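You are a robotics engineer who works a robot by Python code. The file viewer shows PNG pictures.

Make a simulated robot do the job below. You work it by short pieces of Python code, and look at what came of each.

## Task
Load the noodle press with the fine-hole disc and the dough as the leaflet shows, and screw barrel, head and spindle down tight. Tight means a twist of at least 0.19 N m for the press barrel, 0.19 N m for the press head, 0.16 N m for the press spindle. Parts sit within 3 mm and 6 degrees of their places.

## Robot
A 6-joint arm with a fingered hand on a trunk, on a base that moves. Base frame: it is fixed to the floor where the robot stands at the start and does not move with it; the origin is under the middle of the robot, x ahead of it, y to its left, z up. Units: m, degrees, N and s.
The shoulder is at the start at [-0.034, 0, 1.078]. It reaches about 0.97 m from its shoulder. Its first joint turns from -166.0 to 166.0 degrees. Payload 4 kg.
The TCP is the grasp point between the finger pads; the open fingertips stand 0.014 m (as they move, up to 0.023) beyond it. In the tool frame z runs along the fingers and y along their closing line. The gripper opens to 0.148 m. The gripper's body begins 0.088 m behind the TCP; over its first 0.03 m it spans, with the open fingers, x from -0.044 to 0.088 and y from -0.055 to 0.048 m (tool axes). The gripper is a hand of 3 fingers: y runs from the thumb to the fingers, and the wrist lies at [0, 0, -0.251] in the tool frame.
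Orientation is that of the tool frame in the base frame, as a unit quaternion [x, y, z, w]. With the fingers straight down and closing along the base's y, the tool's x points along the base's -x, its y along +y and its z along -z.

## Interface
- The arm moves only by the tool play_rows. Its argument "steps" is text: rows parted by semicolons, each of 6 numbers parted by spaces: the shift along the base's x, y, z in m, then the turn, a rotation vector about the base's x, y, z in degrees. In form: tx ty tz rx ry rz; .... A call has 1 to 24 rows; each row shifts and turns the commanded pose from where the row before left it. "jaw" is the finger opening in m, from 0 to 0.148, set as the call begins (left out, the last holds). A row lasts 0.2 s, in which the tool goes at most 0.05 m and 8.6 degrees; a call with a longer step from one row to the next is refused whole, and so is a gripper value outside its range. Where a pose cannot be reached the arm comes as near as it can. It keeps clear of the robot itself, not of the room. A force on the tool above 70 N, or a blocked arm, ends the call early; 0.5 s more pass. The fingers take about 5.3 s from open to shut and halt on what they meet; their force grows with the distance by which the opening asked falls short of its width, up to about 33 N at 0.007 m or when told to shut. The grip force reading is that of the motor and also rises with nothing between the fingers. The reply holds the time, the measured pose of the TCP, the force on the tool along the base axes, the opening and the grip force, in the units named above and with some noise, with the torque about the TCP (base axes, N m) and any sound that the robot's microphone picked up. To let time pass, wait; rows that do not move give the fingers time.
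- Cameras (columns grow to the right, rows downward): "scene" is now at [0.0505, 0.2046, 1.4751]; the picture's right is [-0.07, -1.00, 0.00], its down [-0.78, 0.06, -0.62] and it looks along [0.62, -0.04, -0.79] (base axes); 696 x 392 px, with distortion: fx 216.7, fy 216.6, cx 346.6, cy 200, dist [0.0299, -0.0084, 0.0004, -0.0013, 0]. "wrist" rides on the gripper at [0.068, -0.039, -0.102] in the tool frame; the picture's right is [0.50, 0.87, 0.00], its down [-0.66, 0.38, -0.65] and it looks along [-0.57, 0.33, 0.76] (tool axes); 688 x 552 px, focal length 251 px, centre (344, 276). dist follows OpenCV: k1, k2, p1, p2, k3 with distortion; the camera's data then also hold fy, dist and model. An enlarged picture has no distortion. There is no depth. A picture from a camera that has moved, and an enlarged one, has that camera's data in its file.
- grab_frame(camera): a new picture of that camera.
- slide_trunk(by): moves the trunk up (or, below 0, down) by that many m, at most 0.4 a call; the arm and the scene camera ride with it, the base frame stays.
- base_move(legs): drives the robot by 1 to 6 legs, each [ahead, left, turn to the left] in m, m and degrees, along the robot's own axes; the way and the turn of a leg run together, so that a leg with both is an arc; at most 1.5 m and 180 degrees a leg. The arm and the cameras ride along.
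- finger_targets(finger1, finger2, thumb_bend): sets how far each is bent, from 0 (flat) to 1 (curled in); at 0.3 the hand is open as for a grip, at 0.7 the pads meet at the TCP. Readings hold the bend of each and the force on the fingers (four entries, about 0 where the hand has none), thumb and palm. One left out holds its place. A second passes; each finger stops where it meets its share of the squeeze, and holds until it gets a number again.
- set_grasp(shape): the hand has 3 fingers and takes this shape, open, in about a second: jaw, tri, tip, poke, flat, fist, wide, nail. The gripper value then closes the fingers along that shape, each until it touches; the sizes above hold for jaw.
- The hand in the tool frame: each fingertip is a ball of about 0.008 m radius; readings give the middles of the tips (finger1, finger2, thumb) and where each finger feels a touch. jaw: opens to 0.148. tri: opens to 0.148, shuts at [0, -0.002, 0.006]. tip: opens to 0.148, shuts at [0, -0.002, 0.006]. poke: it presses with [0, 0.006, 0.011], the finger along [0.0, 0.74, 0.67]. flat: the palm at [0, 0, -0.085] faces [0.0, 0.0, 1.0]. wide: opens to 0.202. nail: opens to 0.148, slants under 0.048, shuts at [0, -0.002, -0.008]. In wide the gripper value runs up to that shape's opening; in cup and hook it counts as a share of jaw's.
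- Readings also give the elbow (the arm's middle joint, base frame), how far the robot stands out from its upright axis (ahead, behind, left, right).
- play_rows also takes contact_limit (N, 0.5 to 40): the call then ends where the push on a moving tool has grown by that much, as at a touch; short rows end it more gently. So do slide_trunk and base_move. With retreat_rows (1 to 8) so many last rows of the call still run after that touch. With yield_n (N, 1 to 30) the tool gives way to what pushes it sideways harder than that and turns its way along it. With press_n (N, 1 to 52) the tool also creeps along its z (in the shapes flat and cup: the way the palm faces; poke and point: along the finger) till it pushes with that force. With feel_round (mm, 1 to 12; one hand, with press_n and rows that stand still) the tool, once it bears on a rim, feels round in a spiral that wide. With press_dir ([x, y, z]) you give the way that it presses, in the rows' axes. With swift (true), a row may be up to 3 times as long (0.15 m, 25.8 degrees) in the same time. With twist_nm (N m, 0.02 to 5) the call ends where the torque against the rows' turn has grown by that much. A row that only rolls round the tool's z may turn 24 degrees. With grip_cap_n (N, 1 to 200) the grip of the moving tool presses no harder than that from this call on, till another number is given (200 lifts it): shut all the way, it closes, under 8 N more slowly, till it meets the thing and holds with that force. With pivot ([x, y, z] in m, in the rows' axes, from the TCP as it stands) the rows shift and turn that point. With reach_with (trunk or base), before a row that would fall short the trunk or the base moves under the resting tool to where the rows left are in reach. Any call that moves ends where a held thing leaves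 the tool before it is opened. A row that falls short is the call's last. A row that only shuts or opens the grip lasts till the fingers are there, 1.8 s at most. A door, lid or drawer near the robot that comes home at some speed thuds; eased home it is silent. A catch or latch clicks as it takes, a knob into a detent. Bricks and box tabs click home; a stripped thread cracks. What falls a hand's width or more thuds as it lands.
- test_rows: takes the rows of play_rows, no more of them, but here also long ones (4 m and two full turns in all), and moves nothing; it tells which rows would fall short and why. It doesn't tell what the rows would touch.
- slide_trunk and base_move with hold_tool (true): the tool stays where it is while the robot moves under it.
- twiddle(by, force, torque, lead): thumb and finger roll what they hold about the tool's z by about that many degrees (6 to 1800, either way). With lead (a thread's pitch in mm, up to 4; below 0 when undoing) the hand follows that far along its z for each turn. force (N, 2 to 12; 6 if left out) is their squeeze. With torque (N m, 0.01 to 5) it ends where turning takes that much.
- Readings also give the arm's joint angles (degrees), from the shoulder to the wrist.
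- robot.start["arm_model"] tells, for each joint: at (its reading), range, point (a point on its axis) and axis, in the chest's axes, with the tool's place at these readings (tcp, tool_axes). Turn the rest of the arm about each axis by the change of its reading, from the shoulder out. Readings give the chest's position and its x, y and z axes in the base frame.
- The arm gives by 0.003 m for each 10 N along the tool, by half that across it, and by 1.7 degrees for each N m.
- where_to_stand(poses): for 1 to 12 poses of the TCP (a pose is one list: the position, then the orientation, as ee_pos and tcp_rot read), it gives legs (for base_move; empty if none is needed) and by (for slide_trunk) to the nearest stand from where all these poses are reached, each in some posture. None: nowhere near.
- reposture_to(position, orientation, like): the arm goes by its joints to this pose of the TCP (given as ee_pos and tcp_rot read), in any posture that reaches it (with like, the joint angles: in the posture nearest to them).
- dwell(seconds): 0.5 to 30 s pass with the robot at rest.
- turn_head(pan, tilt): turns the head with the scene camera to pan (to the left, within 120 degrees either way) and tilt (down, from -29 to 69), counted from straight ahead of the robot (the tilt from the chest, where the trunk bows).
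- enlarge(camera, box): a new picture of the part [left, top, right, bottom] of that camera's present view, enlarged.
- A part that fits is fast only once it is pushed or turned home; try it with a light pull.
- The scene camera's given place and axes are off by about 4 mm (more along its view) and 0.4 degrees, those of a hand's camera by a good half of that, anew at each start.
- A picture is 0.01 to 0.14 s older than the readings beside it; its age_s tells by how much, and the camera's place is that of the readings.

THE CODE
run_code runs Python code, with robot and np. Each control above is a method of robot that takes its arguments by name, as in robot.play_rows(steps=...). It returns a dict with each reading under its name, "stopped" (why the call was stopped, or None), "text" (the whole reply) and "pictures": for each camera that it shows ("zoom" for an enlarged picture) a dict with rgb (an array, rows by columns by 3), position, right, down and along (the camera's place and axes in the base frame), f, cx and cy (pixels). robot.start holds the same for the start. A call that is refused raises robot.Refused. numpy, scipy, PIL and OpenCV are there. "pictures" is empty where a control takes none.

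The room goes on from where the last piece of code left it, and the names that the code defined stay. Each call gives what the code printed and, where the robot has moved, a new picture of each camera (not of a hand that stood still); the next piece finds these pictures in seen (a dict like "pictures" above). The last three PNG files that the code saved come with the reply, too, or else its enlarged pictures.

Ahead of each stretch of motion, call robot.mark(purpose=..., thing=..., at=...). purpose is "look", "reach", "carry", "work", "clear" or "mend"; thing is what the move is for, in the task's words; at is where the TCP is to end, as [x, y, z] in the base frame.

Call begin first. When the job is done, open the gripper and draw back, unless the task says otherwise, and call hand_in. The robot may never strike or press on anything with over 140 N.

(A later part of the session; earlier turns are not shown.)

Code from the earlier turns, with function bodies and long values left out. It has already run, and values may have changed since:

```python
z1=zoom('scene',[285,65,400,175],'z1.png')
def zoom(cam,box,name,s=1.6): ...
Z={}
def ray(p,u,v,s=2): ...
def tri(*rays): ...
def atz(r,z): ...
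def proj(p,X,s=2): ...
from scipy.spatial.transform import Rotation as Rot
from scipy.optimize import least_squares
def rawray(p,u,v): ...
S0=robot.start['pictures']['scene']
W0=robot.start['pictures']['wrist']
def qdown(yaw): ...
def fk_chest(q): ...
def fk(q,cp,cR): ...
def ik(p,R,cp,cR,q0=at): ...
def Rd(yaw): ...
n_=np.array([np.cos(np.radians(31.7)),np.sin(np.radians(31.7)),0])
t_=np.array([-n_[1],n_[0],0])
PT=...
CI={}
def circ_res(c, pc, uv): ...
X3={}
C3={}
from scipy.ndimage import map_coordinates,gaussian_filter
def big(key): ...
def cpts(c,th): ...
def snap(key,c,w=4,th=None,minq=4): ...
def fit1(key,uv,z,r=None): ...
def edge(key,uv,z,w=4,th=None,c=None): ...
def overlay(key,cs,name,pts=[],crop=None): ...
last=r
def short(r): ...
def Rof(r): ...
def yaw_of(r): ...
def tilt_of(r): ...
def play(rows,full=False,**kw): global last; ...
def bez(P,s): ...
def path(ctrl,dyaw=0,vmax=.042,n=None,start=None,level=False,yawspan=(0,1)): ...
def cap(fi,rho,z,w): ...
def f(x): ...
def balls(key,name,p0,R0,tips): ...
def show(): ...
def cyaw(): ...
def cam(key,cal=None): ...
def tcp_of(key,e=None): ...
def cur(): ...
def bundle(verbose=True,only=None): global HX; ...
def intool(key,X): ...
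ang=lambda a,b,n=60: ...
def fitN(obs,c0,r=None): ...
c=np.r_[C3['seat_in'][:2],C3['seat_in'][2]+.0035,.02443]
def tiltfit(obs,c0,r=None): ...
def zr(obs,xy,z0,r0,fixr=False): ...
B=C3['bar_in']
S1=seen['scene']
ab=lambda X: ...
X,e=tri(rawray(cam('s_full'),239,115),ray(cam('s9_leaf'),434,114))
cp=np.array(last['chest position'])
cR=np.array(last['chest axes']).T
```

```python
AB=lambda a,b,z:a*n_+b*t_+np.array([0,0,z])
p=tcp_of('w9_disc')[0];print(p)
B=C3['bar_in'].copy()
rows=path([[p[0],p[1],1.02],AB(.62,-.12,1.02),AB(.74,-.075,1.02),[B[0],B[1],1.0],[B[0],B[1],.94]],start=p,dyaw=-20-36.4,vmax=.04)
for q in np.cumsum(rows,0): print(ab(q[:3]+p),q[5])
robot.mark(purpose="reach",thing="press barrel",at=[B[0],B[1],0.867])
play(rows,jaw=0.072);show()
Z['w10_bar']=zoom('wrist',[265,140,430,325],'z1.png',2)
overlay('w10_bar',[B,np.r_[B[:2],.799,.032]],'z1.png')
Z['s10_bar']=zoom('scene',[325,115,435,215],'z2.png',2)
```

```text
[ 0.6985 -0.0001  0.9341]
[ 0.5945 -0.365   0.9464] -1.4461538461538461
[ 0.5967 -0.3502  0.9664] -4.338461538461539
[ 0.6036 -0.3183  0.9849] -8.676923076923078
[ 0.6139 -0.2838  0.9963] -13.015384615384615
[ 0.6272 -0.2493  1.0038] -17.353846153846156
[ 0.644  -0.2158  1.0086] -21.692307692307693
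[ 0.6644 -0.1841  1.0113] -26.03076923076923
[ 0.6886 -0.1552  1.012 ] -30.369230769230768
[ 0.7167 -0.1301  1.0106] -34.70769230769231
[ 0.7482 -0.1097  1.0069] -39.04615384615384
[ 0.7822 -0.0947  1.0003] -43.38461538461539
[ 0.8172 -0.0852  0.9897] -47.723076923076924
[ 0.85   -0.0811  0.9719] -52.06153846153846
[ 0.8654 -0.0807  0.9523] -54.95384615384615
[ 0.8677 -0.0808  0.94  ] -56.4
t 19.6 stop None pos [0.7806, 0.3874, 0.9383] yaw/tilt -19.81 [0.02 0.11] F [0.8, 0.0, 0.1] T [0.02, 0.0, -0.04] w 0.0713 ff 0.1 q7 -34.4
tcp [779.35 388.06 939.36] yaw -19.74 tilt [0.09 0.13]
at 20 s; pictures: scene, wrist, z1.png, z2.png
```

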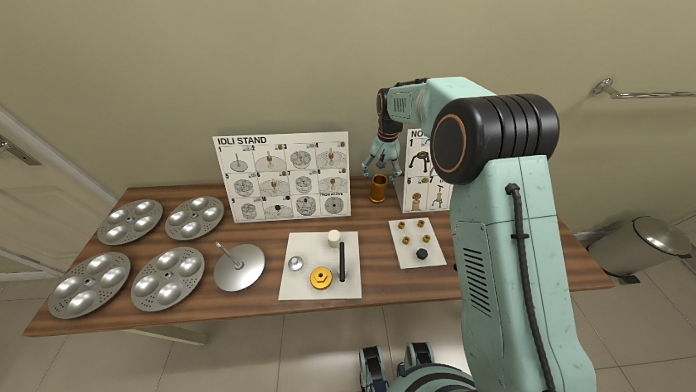

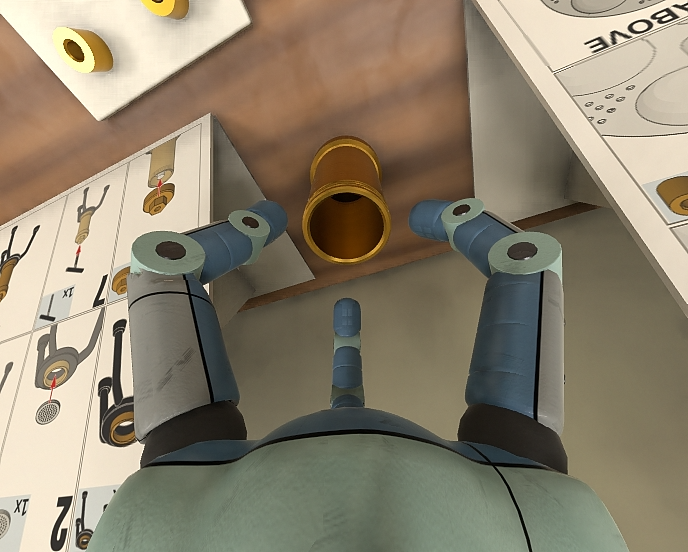

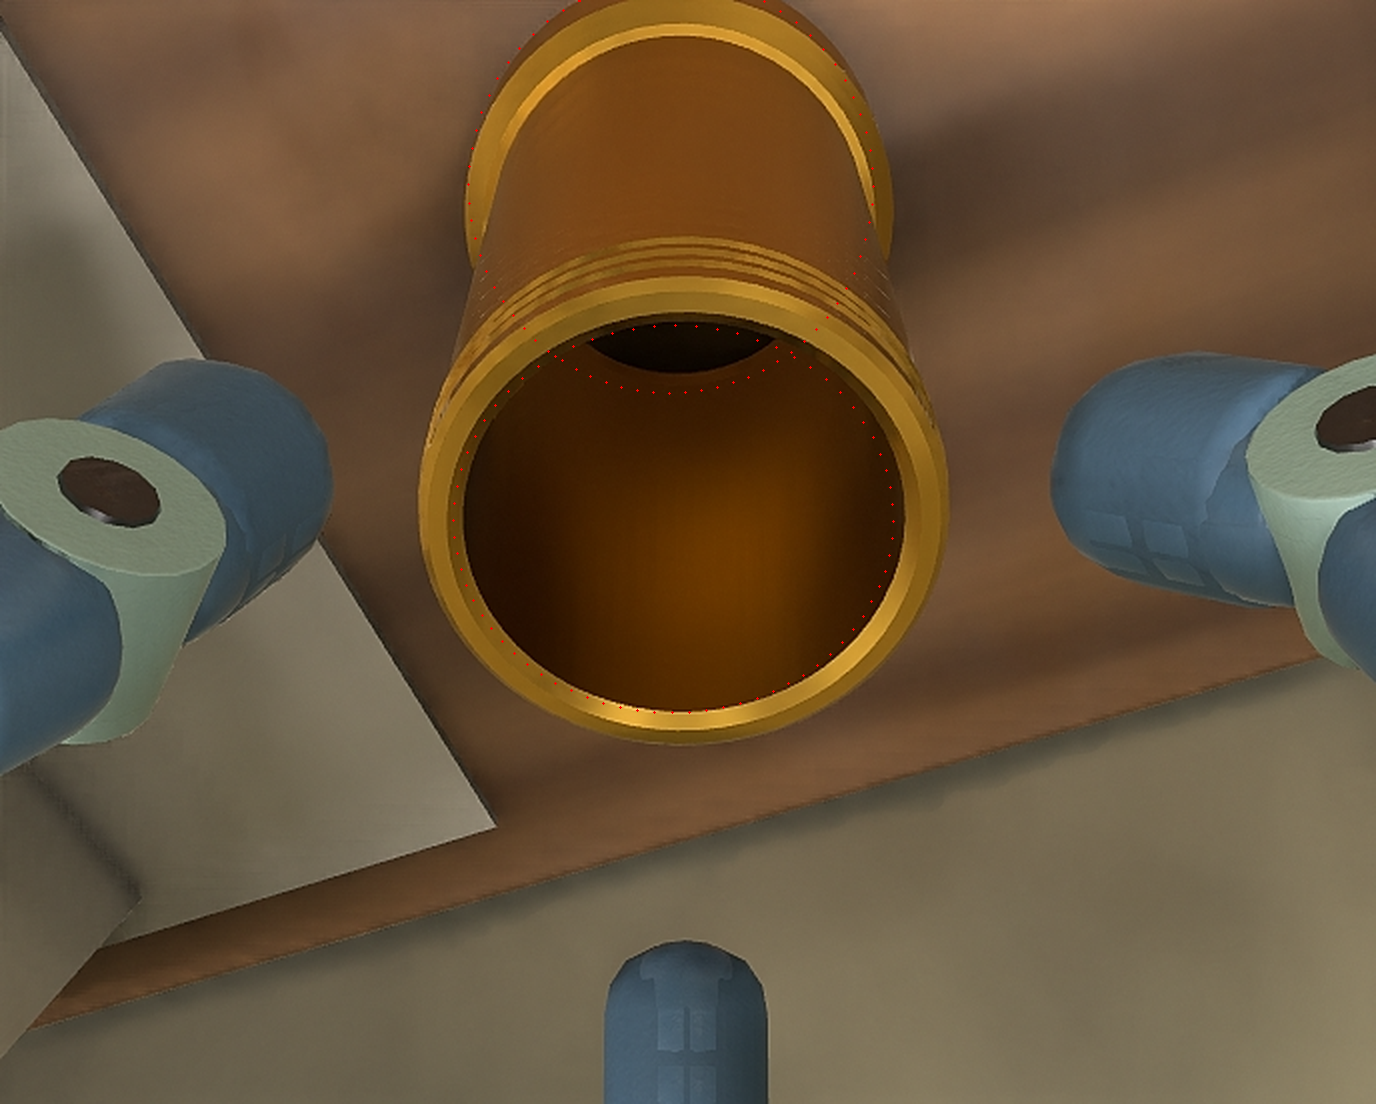

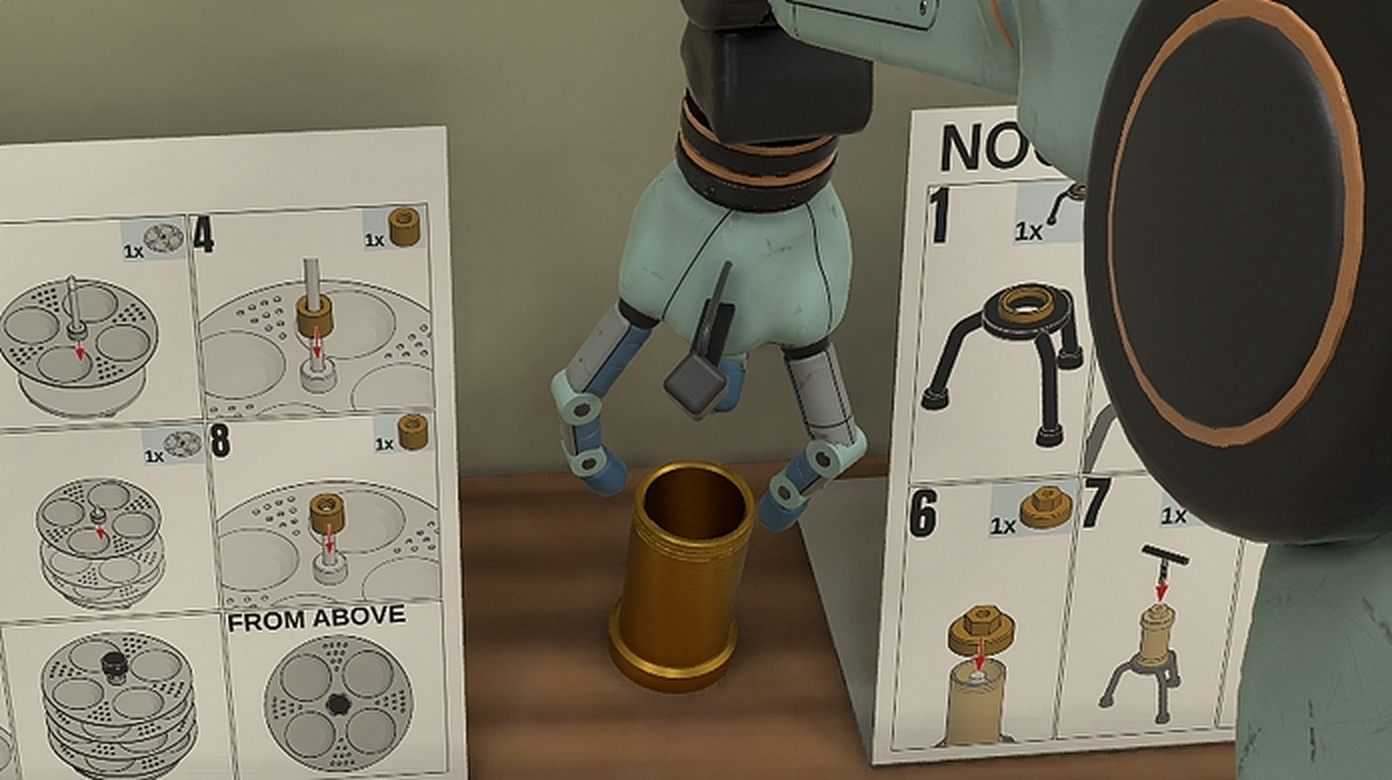

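```python
CI['bar_in'].append(edge('w10_bar',[(463,520),(684,322),(905,520),(684,711)],.902,4))
CI['bar_in'].append(edge('s10_bar',None,.902,3,c=B))
import time;t0=time.time()
bundle(only=['w10','bar_in']);print(time.time()-t0)
B=C3['bar_in'].copy()
print('lip',zr([('w10_bar',[(447,520),(684,313),(921,520),(684,729)])],B[:2],.904,.025))
p=tcp_of('w10_bar')[0];print(p,B[:3]-p)
assert np.linalg.norm(B[:2]-p[:2])<.004
play(path([[B[0],B[1],.92],[B[0],B[1],.867]],start=p,vmax=.02));show()
Z['w11_bar']=zoom('wrist',[240,155,450,380],'z1.png',2)
overlay('w11_bar',[B,np.r_[B[:2],.799,.032]],'z1.png')
```

```text
w10_bar [0.7803 0.3882 0.902  0.0235] 83
s10_bar [0.7802 0.387  0.902  0.0234] 72
scene [0.236  0.3007 0.323 ] [0.2692 1.2079 2.3916] sd [0.8301 1.4893 1.6987]
wrist [ 0.1403 -0.0159 -0.0542] [-1.6861 -1.1981 -2.1083] tool [ 1.135  -2.6023 -0.8142] sd [0.0654 0.0736 0.0768] [0.2999 1.3286 1.5282]
w10 [ 0.0031 -0.0309 -0.0047] [-0.6071  0.0587  0.4003]
bar_in [780.44 387.51 902.24  23.39] [0.4 0.6 0.5 0.5 0.3 0.3]
hand [ 60.6792 -42.3222   8.7322  53.354   -9.2187   8.1336] [0.2 0.3 0.3 0.1 0.  0.1]
5.486572027206421
lip (array([903.8,  24.9]), array([ 0.1,  0.2, -0.6,  0.3]))
[0.7798 0.3875 0.9391] [ 0.0007  0.0001 -0.0369]
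t 21.1 stop None pos [0.7831, 0.3874, 0.8672] yaw/tilt -19.7 [0.15 0.21] F [0.7, -1.1, 0.7] T [-0.01, 0.01, 0.0] w 0.0713 ff 0.0 q7 -34.6
tcp [780.96 389.14 867.36] yaw -19.70 tilt [0.16 0.14]
at 21 s; pictures: scene, wrist, z1.png
```

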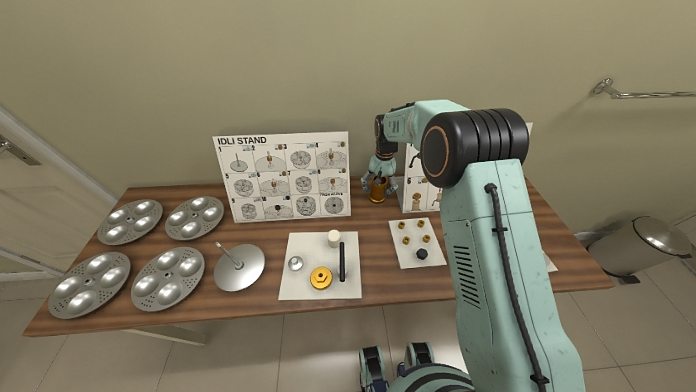

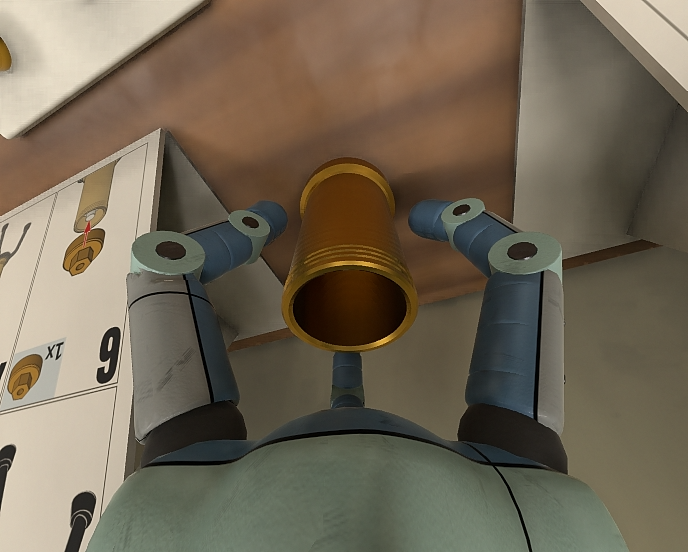

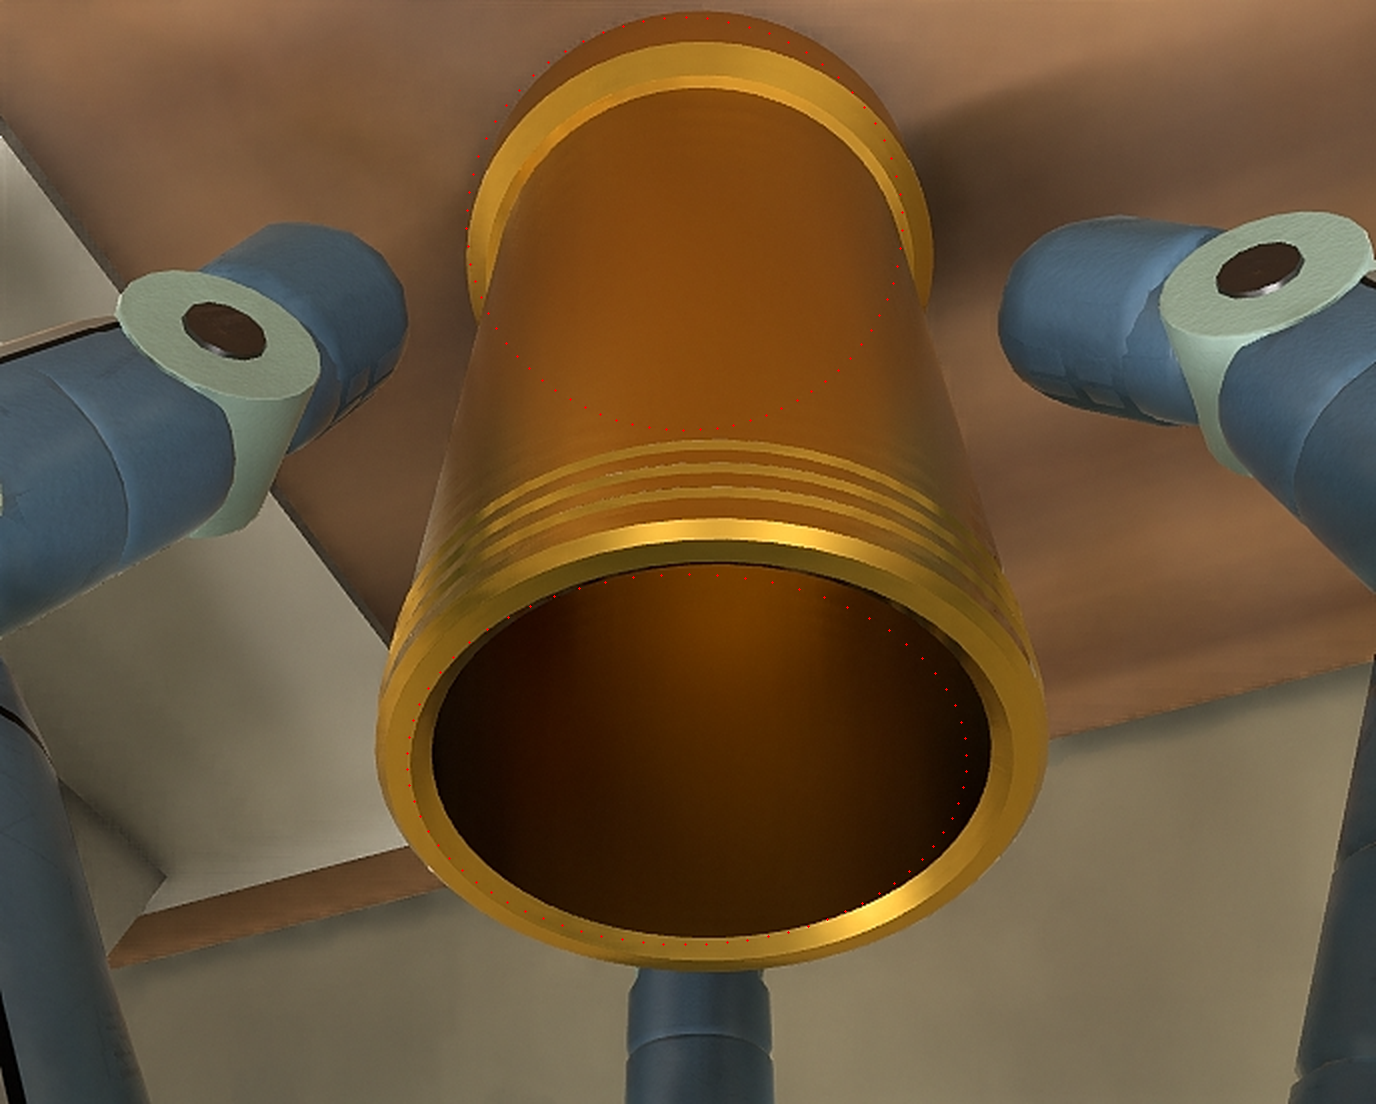

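```python
CI['bar_in'].append(edge('w11_bar',[(432,750),(991,742),(712,937),(500,880),(930,865)],.902,4,th=ang(190+60,190+300)))
CI['bar_col']=[edge('w11_bar',[(467,255),(700,42),(933,255),(540,102)],.8115,4,th=ang(190-100,190+100)),
 edge('s_bar',[(660,633),(780,588),(560,598),(817,525)],.8115,3,th=ang(195-75,195+75)),
 edge('w6_bar',None,.8115,4,c=np.r_[B[:2],.8115,.032],th=ang(258-50,258+50))]
C3['bar_col']=np.r_[B[:2],.8115,.032]
bundle(only=['w11','bar_in','bar_col'])
B=C3['bar_in'].copy();p=tcp_of('w11_bar')[0];print(p,B[:3]-p)
print('bottom',zr([('w11_bar',[(698,11),(560,58),(840,62)])],B[:2],.8,C3['bar_col'][3],True))
```

```text
w11_bar [0.7793 0.3893 0.902  0.0233] 60
w11_bar [0.7797 0.3894 0.8115 0.0324] 59
s_bar [0.7803 0.3876 0.8115 0.0324] 60
w6_bar [0.7806 0.3885 0.8115 0.0324] 54
scene [0.2375 0.2897 0.298 ] [0.0477 1.4416 2.1551] sd [0.8001 1.4722 1.681 ]
wrist [ 0.1834  0.0076 -0.0543] [-1.8322 -1.1378 -2.0699] tool [ 1.0007 -2.6935 -0.8244] sd [0.0602 0.0682 0.0726] [0.2907 1.3203 1.5189]
w11 [ 0.0156 -0.0241  0.0175] [-1.4432  0.4589 -0.1806]
bar_in [780.35 387.9  901.89  23.43] [0.5 0.6 0.5 0.5 0.3 0.3 0.2]
bar_col [780.39 387.97 811.23  32.53] [0.3 0.3 0.3]
hand [ 60.64   -42.1359   8.609   53.3189  -9.0078   8.0356] [0.3 0.3 0.4 0.3 0.2 0.3]
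[0.7814 0.3877 0.8678] [-0.0011  0.0002  0.0341]
bottom (array([799.1,  32.5]), array([-0.8, -0.6,  2. ]))
at 21 s; pictures: none, as the robot has not moved
```

```python
play([[-.0009,.0002,0,0,0,0],[0]*6,[0]*6,[0]*6,[0]*6,[0]*6],jaw=0.045,grip_cap_n=25,full=True)
Z['w12_bar']=zoom('wrist',[240,150,450,375],'z1.png',2)
overlay('w12_bar',[B,C3['bar_col']],'z1.png')
```

```text
time: 22.8
ee_pos: [0.7812, 0.3882, 0.8673]
tcp_rot: [0.171, 0.985, 0.001, 0.001]
ft_force: [0.6, -0.8, -0.7]
mean force: [0.29, -0.4, 0.09]
wrist_torque: [-0.01, 0.01, 0.01]
width: 0.0527
finger_force: 25.0
shape: jaw
bend: [0.57, 0.57, 0.56]
finger forces: [21.0, 20.5, 0.0, 0.1, 21.3, 0.0]
fingertips: [[0.0274, 0.016, 0.0057], [-0.0278, 0.0166, 0.005], [0.0, -0.0337, 0.0047]]
touch: [[0.0248, 0.0139, 0.0048], [-0.0239, 0.0139, 0.0048], [-0.0003, -0.0285, 0.0055]]
joint angles: [-3.8, 42.1, 0.0, 72.6, -0.7, 55.6, -34.5]
elbow: [0.5308, 0.2061, 1.2799]
joints allow a turn about the tool's z of: [200.0, -130.0]
trunk travel left (down, up): [-0.23, 0.087]
robot x, y, heading: [0.3009, 0.0435, 31.5]
stands out: [0.658, 0.301, 0.34, 0.26]
chest position: [0.2478, 0.0105, 1.0825]
chest axes: [[0.8393, 0.5177, -0.1662], [-0.525, 0.8511, 0.0], [0.1415, 0.0872, 0.9861]]
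head pan, tilt: [-4.1, 51.8]
at 23 s; pictures: scene, wrist, z1.png
```

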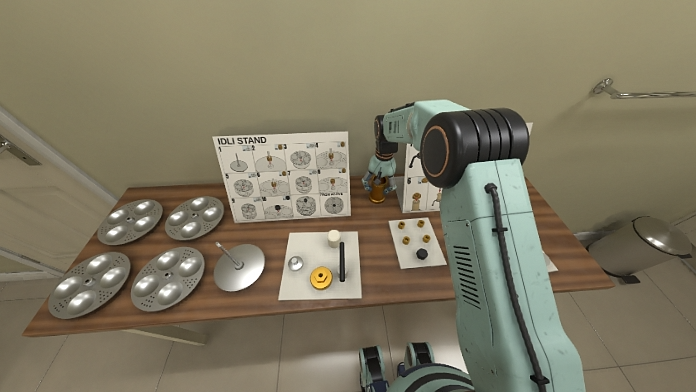

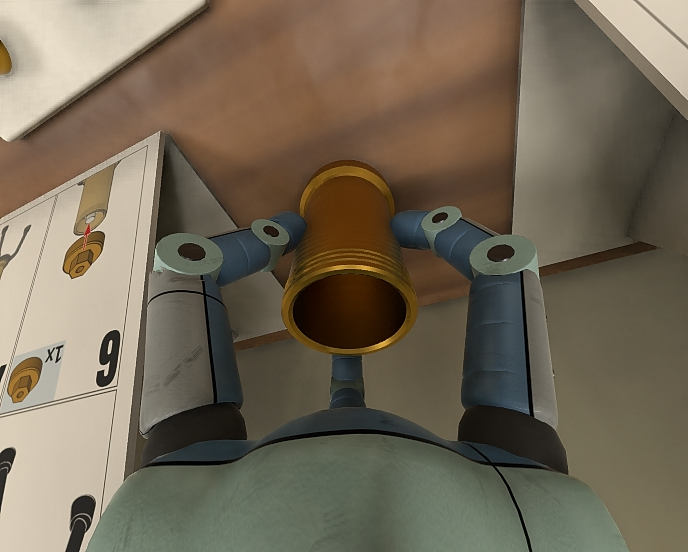

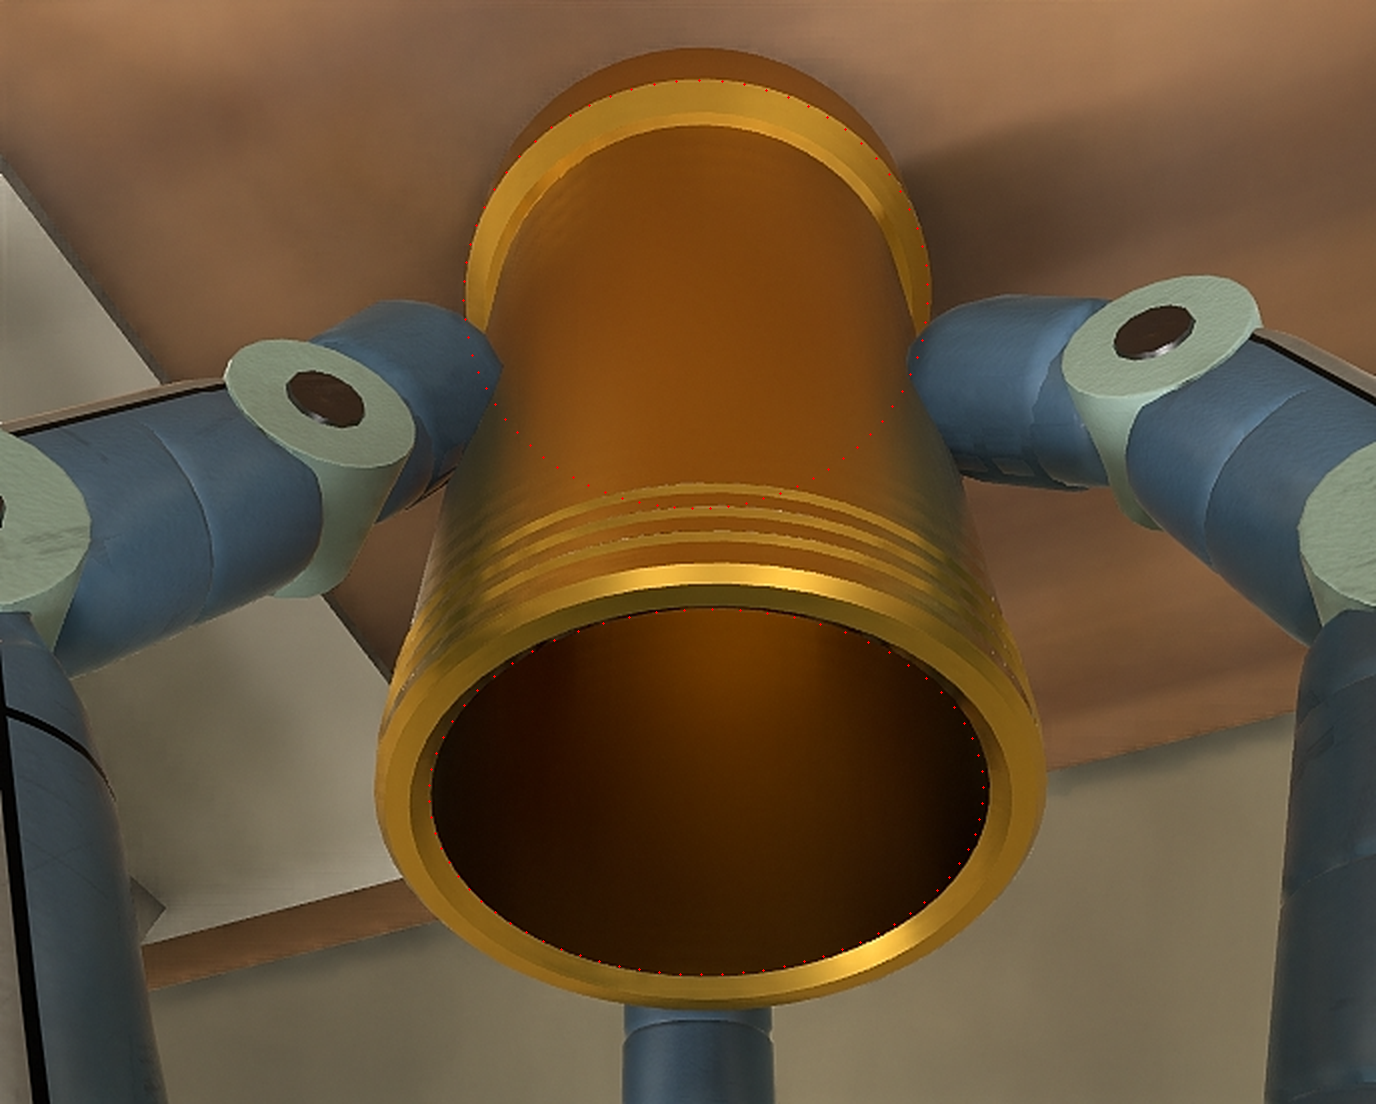

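```python
p=np.array([.7805,.3879,.8678]);ST=C3['seat_out'][:3].copy()
rows=path([[p[0],p[1],.97],AB(.76,-.075,1.04),AB(.62,-.1,1.06),[ST[0],ST[1],1.08],[ST[0],ST[1],1.014]],start=p,dyaw=62+19.7,vmax=.036,yawspan=(.3,.97))
for q in np.cumsum(rows,0): print(ab(q[:3]+p),q[5])
robot.mark(purpose="carry",thing="press barrel",at=[ST[0],ST[1],0.985])
play(rows,full=True);show()
Z['w13_bar']=zoom('wrist',[240,110,450,375],'z1.png',2)
Z['s13_bar']=zoom('scene',[468,200,540,260],'z2.png',2)
Z['w13_low']=zoom('wrist',[280,100,415,215],'z3.png',2)
```

```text
[ 0.8673 -0.0801  0.8797] 0.0
[ 0.8625 -0.08    0.9031] 0.0
[ 0.8473 -0.0805  0.9353] 0.0
[ 0.8248 -0.0829  0.963 ] 0.0
[ 0.7981 -0.0886  0.9861] 0.0
[ 0.7695 -0.0985  1.0051] 4.064676616915422
[ 0.7406 -0.1131  1.0204] 12.194029850746276
[ 0.713  -0.1323  1.0325] 20.32338308457712
[ 0.6876 -0.1558  1.0416] 28.452736318407965
[ 0.6652 -0.1828  1.0482] 36.582089552238806
[ 0.6458 -0.2126  1.0523] 44.71144278606966
[ 0.6295 -0.2444  1.054 ] 52.8407960199005
[ 0.6162 -0.2776  1.0531] 60.97014925373135
[ 0.6057 -0.3116  1.049 ] 69.09950248756219
[ 0.5982 -0.3451  1.0393] 77.22885572139305
[ 0.5952 -0.3638  1.0252] 81.7
[ 0.5948 -0.3673  1.014 ] 81.7
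time: 26.7
ee_pos: [0.7002, -0.0001, 1.0132]
tcp_rot: [-0.514, 0.858, -0.001, 0.001]
ft_force: [0.6, 0.0, -4.5]
wrist_torque: [0.04, -0.02, 0.03]
width: 0.0526
finger_force: 24.9
shape: jaw
bend: [0.57, 0.57, 0.56]
finger forces: [22.0, 20.5, 0.0, 0.1, 22.0, 0.0]
fingertips: [[0.0277, 0.016, 0.0049], [-0.0278, 0.0166, 0.005], [0.0, -0.0337, 0.0047]]
touch: [[0.0246, 0.0134, 0.0045], [-0.0237, 0.0147, 0.0049], [0.0001, -0.0282, 0.0049]]
joint angles: [38.1, 5.8, 0.0, 111.9, 7.2, 54.9, -162.0]
elbow: [0.4, 0.0493, 1.43]
joints allow a turn about the tool's z of: [330.0, -10.0]
trunk travel left (down, up): [-0.23, 0.087]
robot x, y, heading: [0.3009, 0.0435, 31.5]
stands out: [0.375, 0.301, 0.34, 0.343]
chest position: [0.2477, 0.0105, 1.0825]
chest axes: [[0.8393, 0.5177, -0.1661], [-0.525, 0.8511, 0.0], [0.1414, 0.0872, 0.9861]]
head pan, tilt: [-4.1, 51.8]
tcp [ 699.86   -0.2  1015.03] yaw 61.78 tilt [0.07 0.17]
at 27 s; pictures: scene, wrist, z1.png, z2.png, z3.png
```

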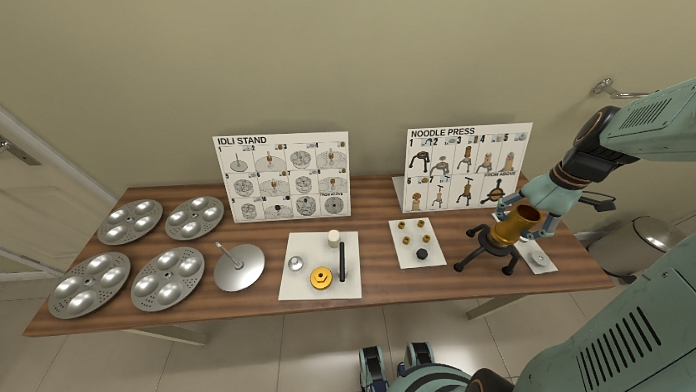

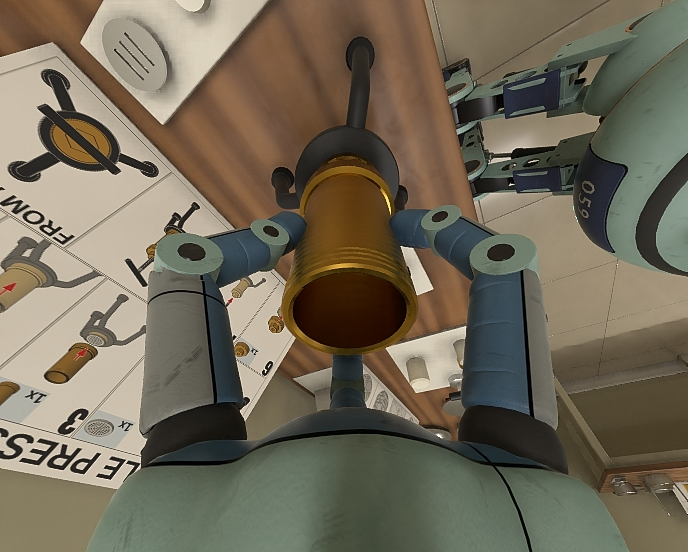

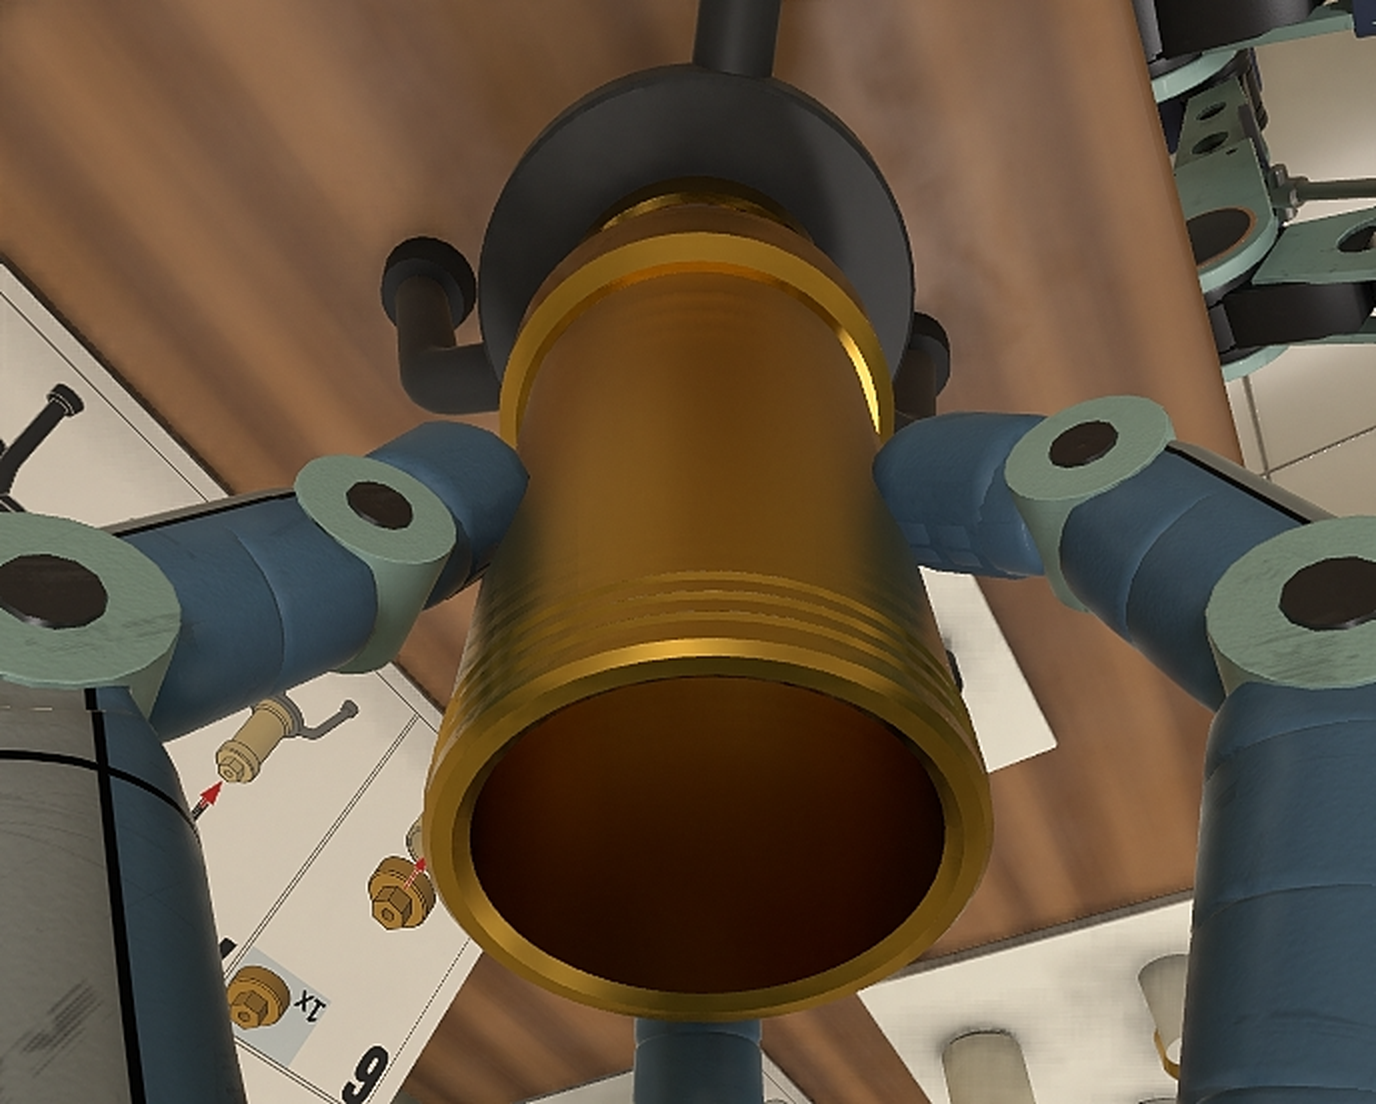

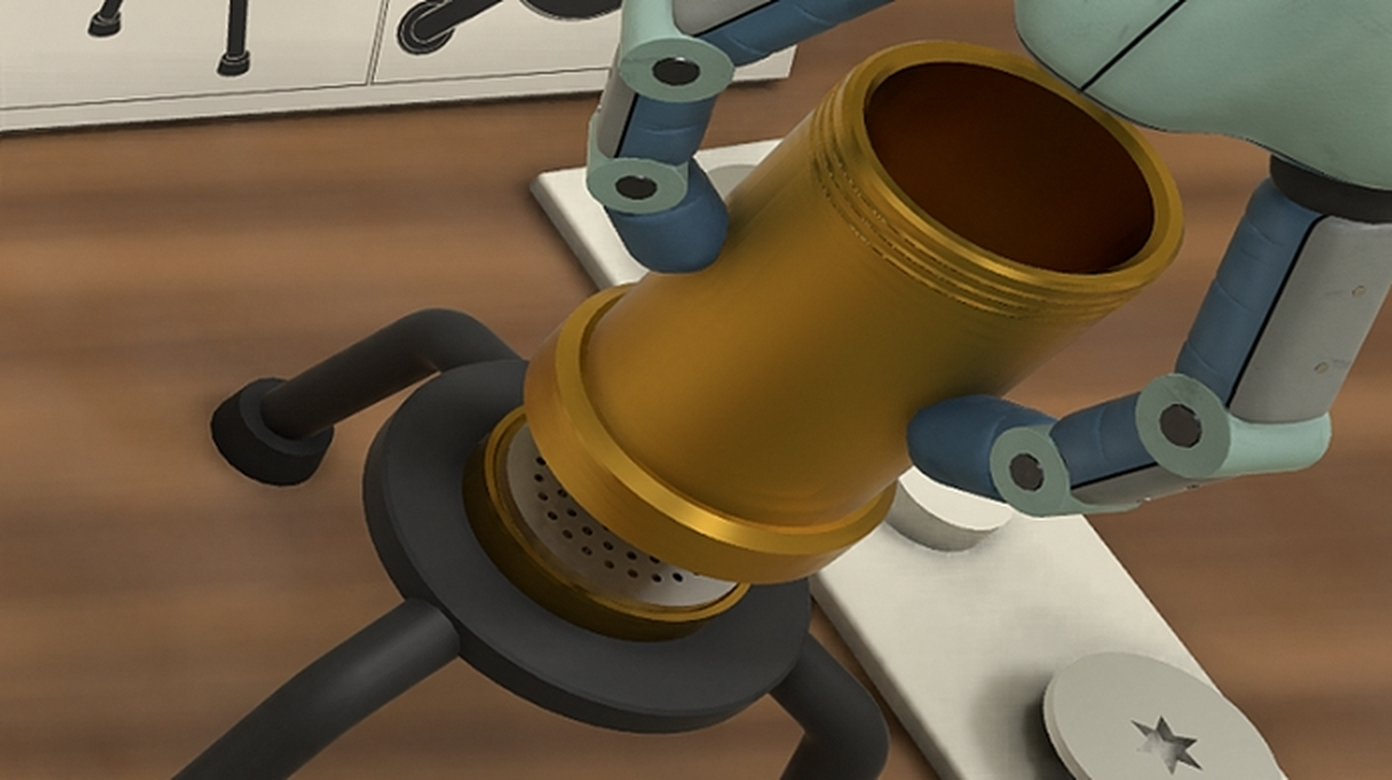

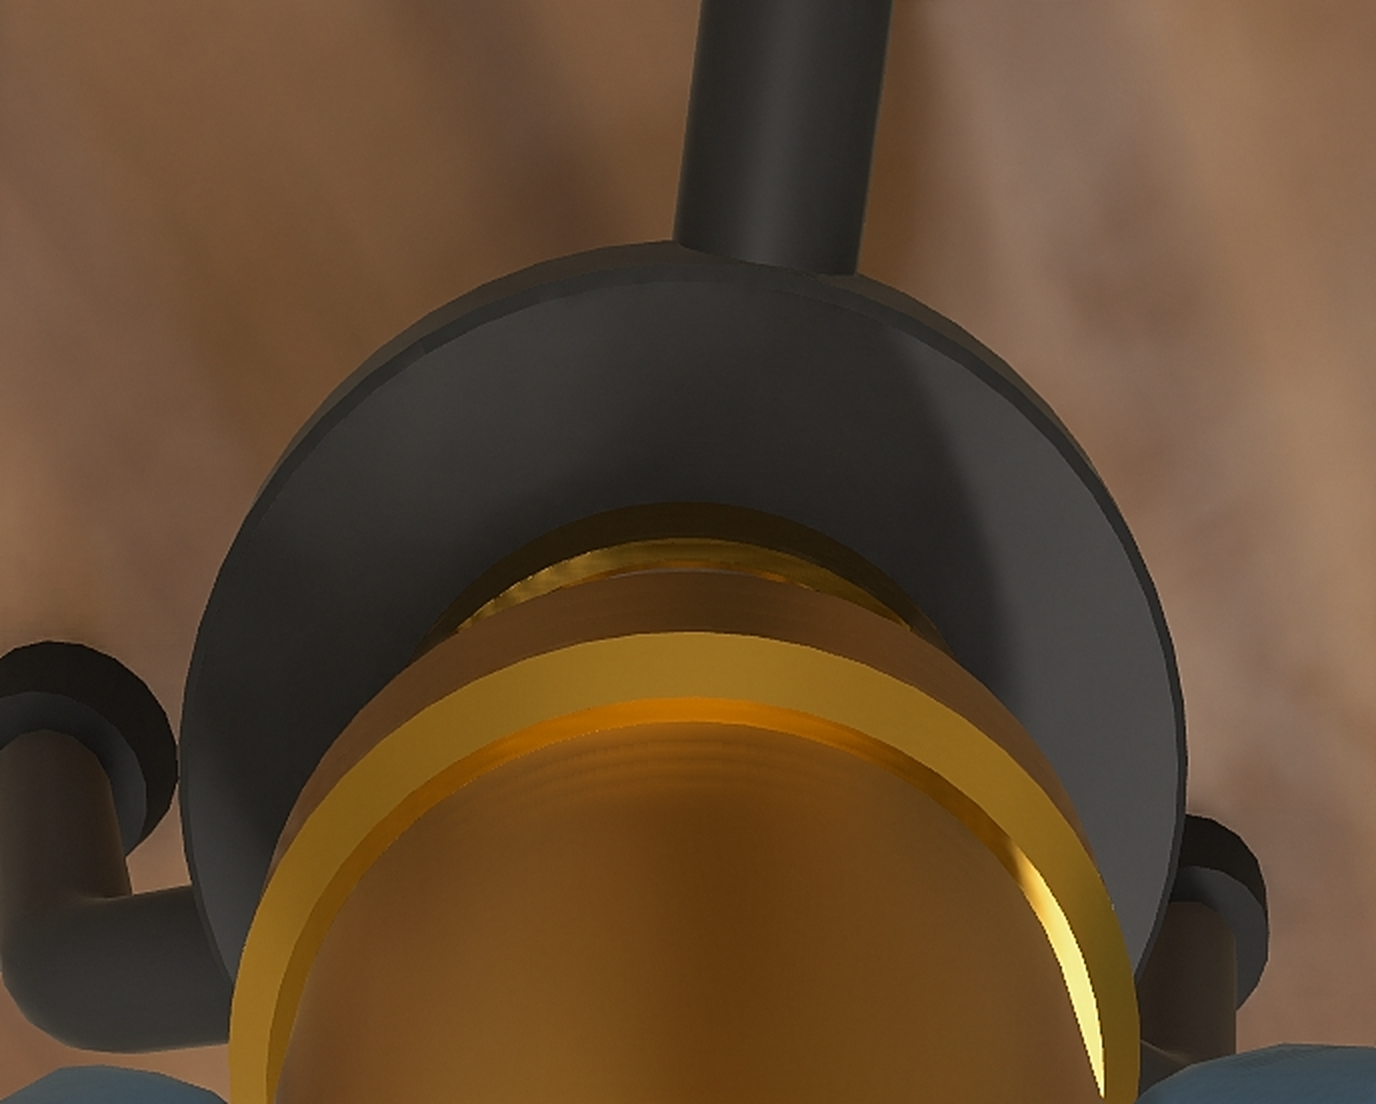

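```python
CI['seat_out'].append(edge('w13_low',[(470,619),(680,538),(880,602),(560,564)],.9192,4,th=ang(272-35,272+35)))
CI['seat_out'].append(edge('s13_bar',None,C3['seat_out'][2],3,c=C3['seat_out'],th=ang(80,225)))
# plate's top edge as a further reference
CI['plate']=[edge('w2_stand',[(196,480),(1211,560),(1100,985),(300,880),(280,130)],.9095,3),
  edge('w13_low',[(188,800),(680,280),(1180,780),(425,353),(1100,505),(250,530)],.9095,3,th=ang(272-100,272+100))]
C3['plate']=np.r_[ST[:2],.9095,.0428]
CI['plate'].append(edge('w9_disc',None,.9095,4,c=C3['plate'],th=np.r_[ang(15,115),ang(165,195,20),ang(295,325,20)]))
CI['col13']=[edge('w13_low',[(230,1040),(690,631),(1139,1040),(400,742),(1000,763)],.958,4,th=ang(272-85,272+85)),
  edge('s13_bar',[(555,360),(590,455),(700,537),(800,555),(895,490)],.958,4,th=ang(152-85,152+85))]
C3['col13']=np.r_[ST[:2],.958,.0325]
CI['top13']=[edge('w13_bar',[(470,835),(945,828),(708,994),(530,945),(890,935)],1.0485,4,th=ang(272+60,272+300)),
  edge('s13_bar',[(866,120),(950,62),(1154,212),(1075,274)],1.0485,4)]
C3['top13']=np.r_[ST[:2],1.0485,.0234]
bundle(only=['w13','s13','seat_out','plate','col13','top13'])
print(tcp_of('w13_bar'))
print(intool('w13_bar',C3['col13'])*1e3,intool('w13_bar',C3['top13'])*1e3)
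```

```text
w13_low [0.6996 0.0005 0.9192 0.0276] 60
s13_bar [ 0.6992 -0.      0.9189  0.0275] 58
w2_stand [0.699  0.0001 0.9095 0.0428] 56
w13_low [0.6995 0.0002 0.9095 0.0429] 44
w9_disc [ 0.699  -0.0001  0.9095  0.0426] 14
w13_low [0.6997 0.0009 0.958  0.0328] 44
s13_bar [ 0.6998 -0.0005  0.958   0.0325] 51
w13_bar [0.6994 0.0012 1.0485 0.0239] 58
s13_bar [ 0.6995 -0.0008  1.0485  0.0234] 81
scene [0.238  0.2976 0.2852] [-0.0559  1.4149  2.1416] sd [0.7866 1.4336 1.6732]
wrist [ 0.1953  0.0008 -0.0573] [-1.8054 -1.1148 -2.0509] tool [ 0.9883 -2.6553 -0.825 ] sd [0.0586 0.0644 0.069 ] [0.2802 1.3163 1.5143]
s13 [ 0.0011 -0.0054 -0.0018] [-0.0339 -0.0085  0.0091]
w13 [-0.0062  0.0211  0.0048] [ 0.3658 -0.5825  0.6343]
seat_out [699.12   0.09 919.06  27.48] [0.4 0.2 0.2 0.4 0.3 0.4 0.4 0.3 0.3]
plate [699.11   0.09 908.97  42.9 ] [0.4 0.4 1. ]
col13 [699.32   0.02 958.81  32.5 ] [0.5 0.4]
top13 [ 699.07   -0.47 1049.04   23.42] [0.4 0.5]
hand [ 60.641  -42.1357   8.6037  53.3219  -8.9999   8.0265] [0.3 0.3 0.4 0.3 0.2 0.3]
(array([ 0.6994, -0.0002,  1.0142]), array([[-0.4728, -0.8812,  0.0009],
       [-0.8812,  0.4728,  0.0031],
       [-0.0031,  0.0006, -1.    ]]))
[ 0.0215  0.1944 55.3673] [  0.2869   0.2398 -34.8606]
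at 27 s; pictures: none, as the robot has not moved
```

```python
play([[-.0002,.0001,-.004,0,0,0]]+[[0,0,-.005,0,0,0]]*3+[[0,0,-.004,0,0,0],[0,0,-.002,0,0,0]]+[[0,0,-.0012,0,0,0]]*11,contact_limit=6,full=True);show()
Z['w14_low']=zoom('wrist',[280,110,415,225],'z1.png',2)
Z['s14_bar']=zoom('scene',[468,200,540,260],'z2.png',2)
def barz(key,z0,w=4):
    c=np.r_[C3['seat_out'][:2],z0,.02342]
    best=None
    for dz in np.arange(-.008,.0081,.0004):
        q=proj(cam(key),cpts(c+[0,0,dz,0],ang(0,360,72)));q2=proj(cam(key),cpts(c+[0,0,dz,.001],ang(0,360,72)));q1=proj(cam(key),cpts(c+[0,0,dz,-.001],ang(0,360,72)))
        im=big(key).mean(2);sc=np.median(map_coordinates(im,q2.T[::-1],order=1)-map_coordinates(im,q1.T[::-1],order=1))
        if best is None or sc>best[0]: best=(sc,dz)
    c=c+[0,0,best[1],0]
    e=edge(key,None,c[2],w,c=c)
    z=zr([e],c[:2],c[2],c[3],True)
    print('barrel inner lip z',z[0][0],'rms',np.sqrt(np.mean(z[1]**2)),'xy at that z',fit1(key,e[1],z[0][0]/1e3)[0]*1e3);return z[0][0]/1e3
bz=barz('s14_bar',last['ee_pos'][2]+.035)
```

```text
time: 30.0
ee_pos: [0.7, 0.0013, 0.9826]
tcp_rot: [-0.514, 0.858, -0.001, 0.0]
ft_force: [-0.4, -0.7, -2.4]
wrist_torque: [0.02, 0.03, 0.05]
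width: 0.0527
finger_force: 25.1
shape: jaw
bend: [0.57, 0.57, 0.55]
finger forces: [22.0, 20.5, 0.0, 0.0, 22.4, 0.0]
fingertips: [[0.0277, 0.016, 0.0049], [-0.0278, 0.0166, 0.005], [0.0, -0.0337, 0.0047]]
touch: [[0.0251, 0.0142, 0.0053], [-0.0242, 0.0137, 0.0048], [0.0008, -0.028, 0.005]]
joint angles: [37.5, 8.3, 0.0, 114.2, 7.5, 50.1, -162.2]
elbow: [0.4148, 0.0465, 1.4261]
joints allow a turn about the tool's z of: [330.0, -10.0]
trunk travel left (down, up): [-0.23, 0.087]
robot x, y, heading: [0.3009, 0.0435, 31.5]
stands out: [0.376, 0.301, 0.34, 0.342]
chest position: [0.2476, 0.0105, 1.0824]
chest axes: [[0.8393, 0.5177, -0.1661], [-0.525, 0.8511, 0.0], [0.1414, 0.0872, 0.9861]]
head pan, tilt: [-4.1, 51.8]
stopped in row 14: the force on the tool changed by as much as was asked; the commanded pose now lies on the row's line, as far along as the tool got
tcp [699.23   0.73 982.34] yaw 61.88 tilt [ 0.13 -0.04]
s14_bar [ 0.6998 -0.0002  1.018   0.0234] 72
barrel inner lip z 1018.7 rms 0.5339839781200264 xy at that z [ 699.1291    0.1407 1018.7      23.3511]
at 30 s; pictures: scene, wrist, z1.png, z2.png
```

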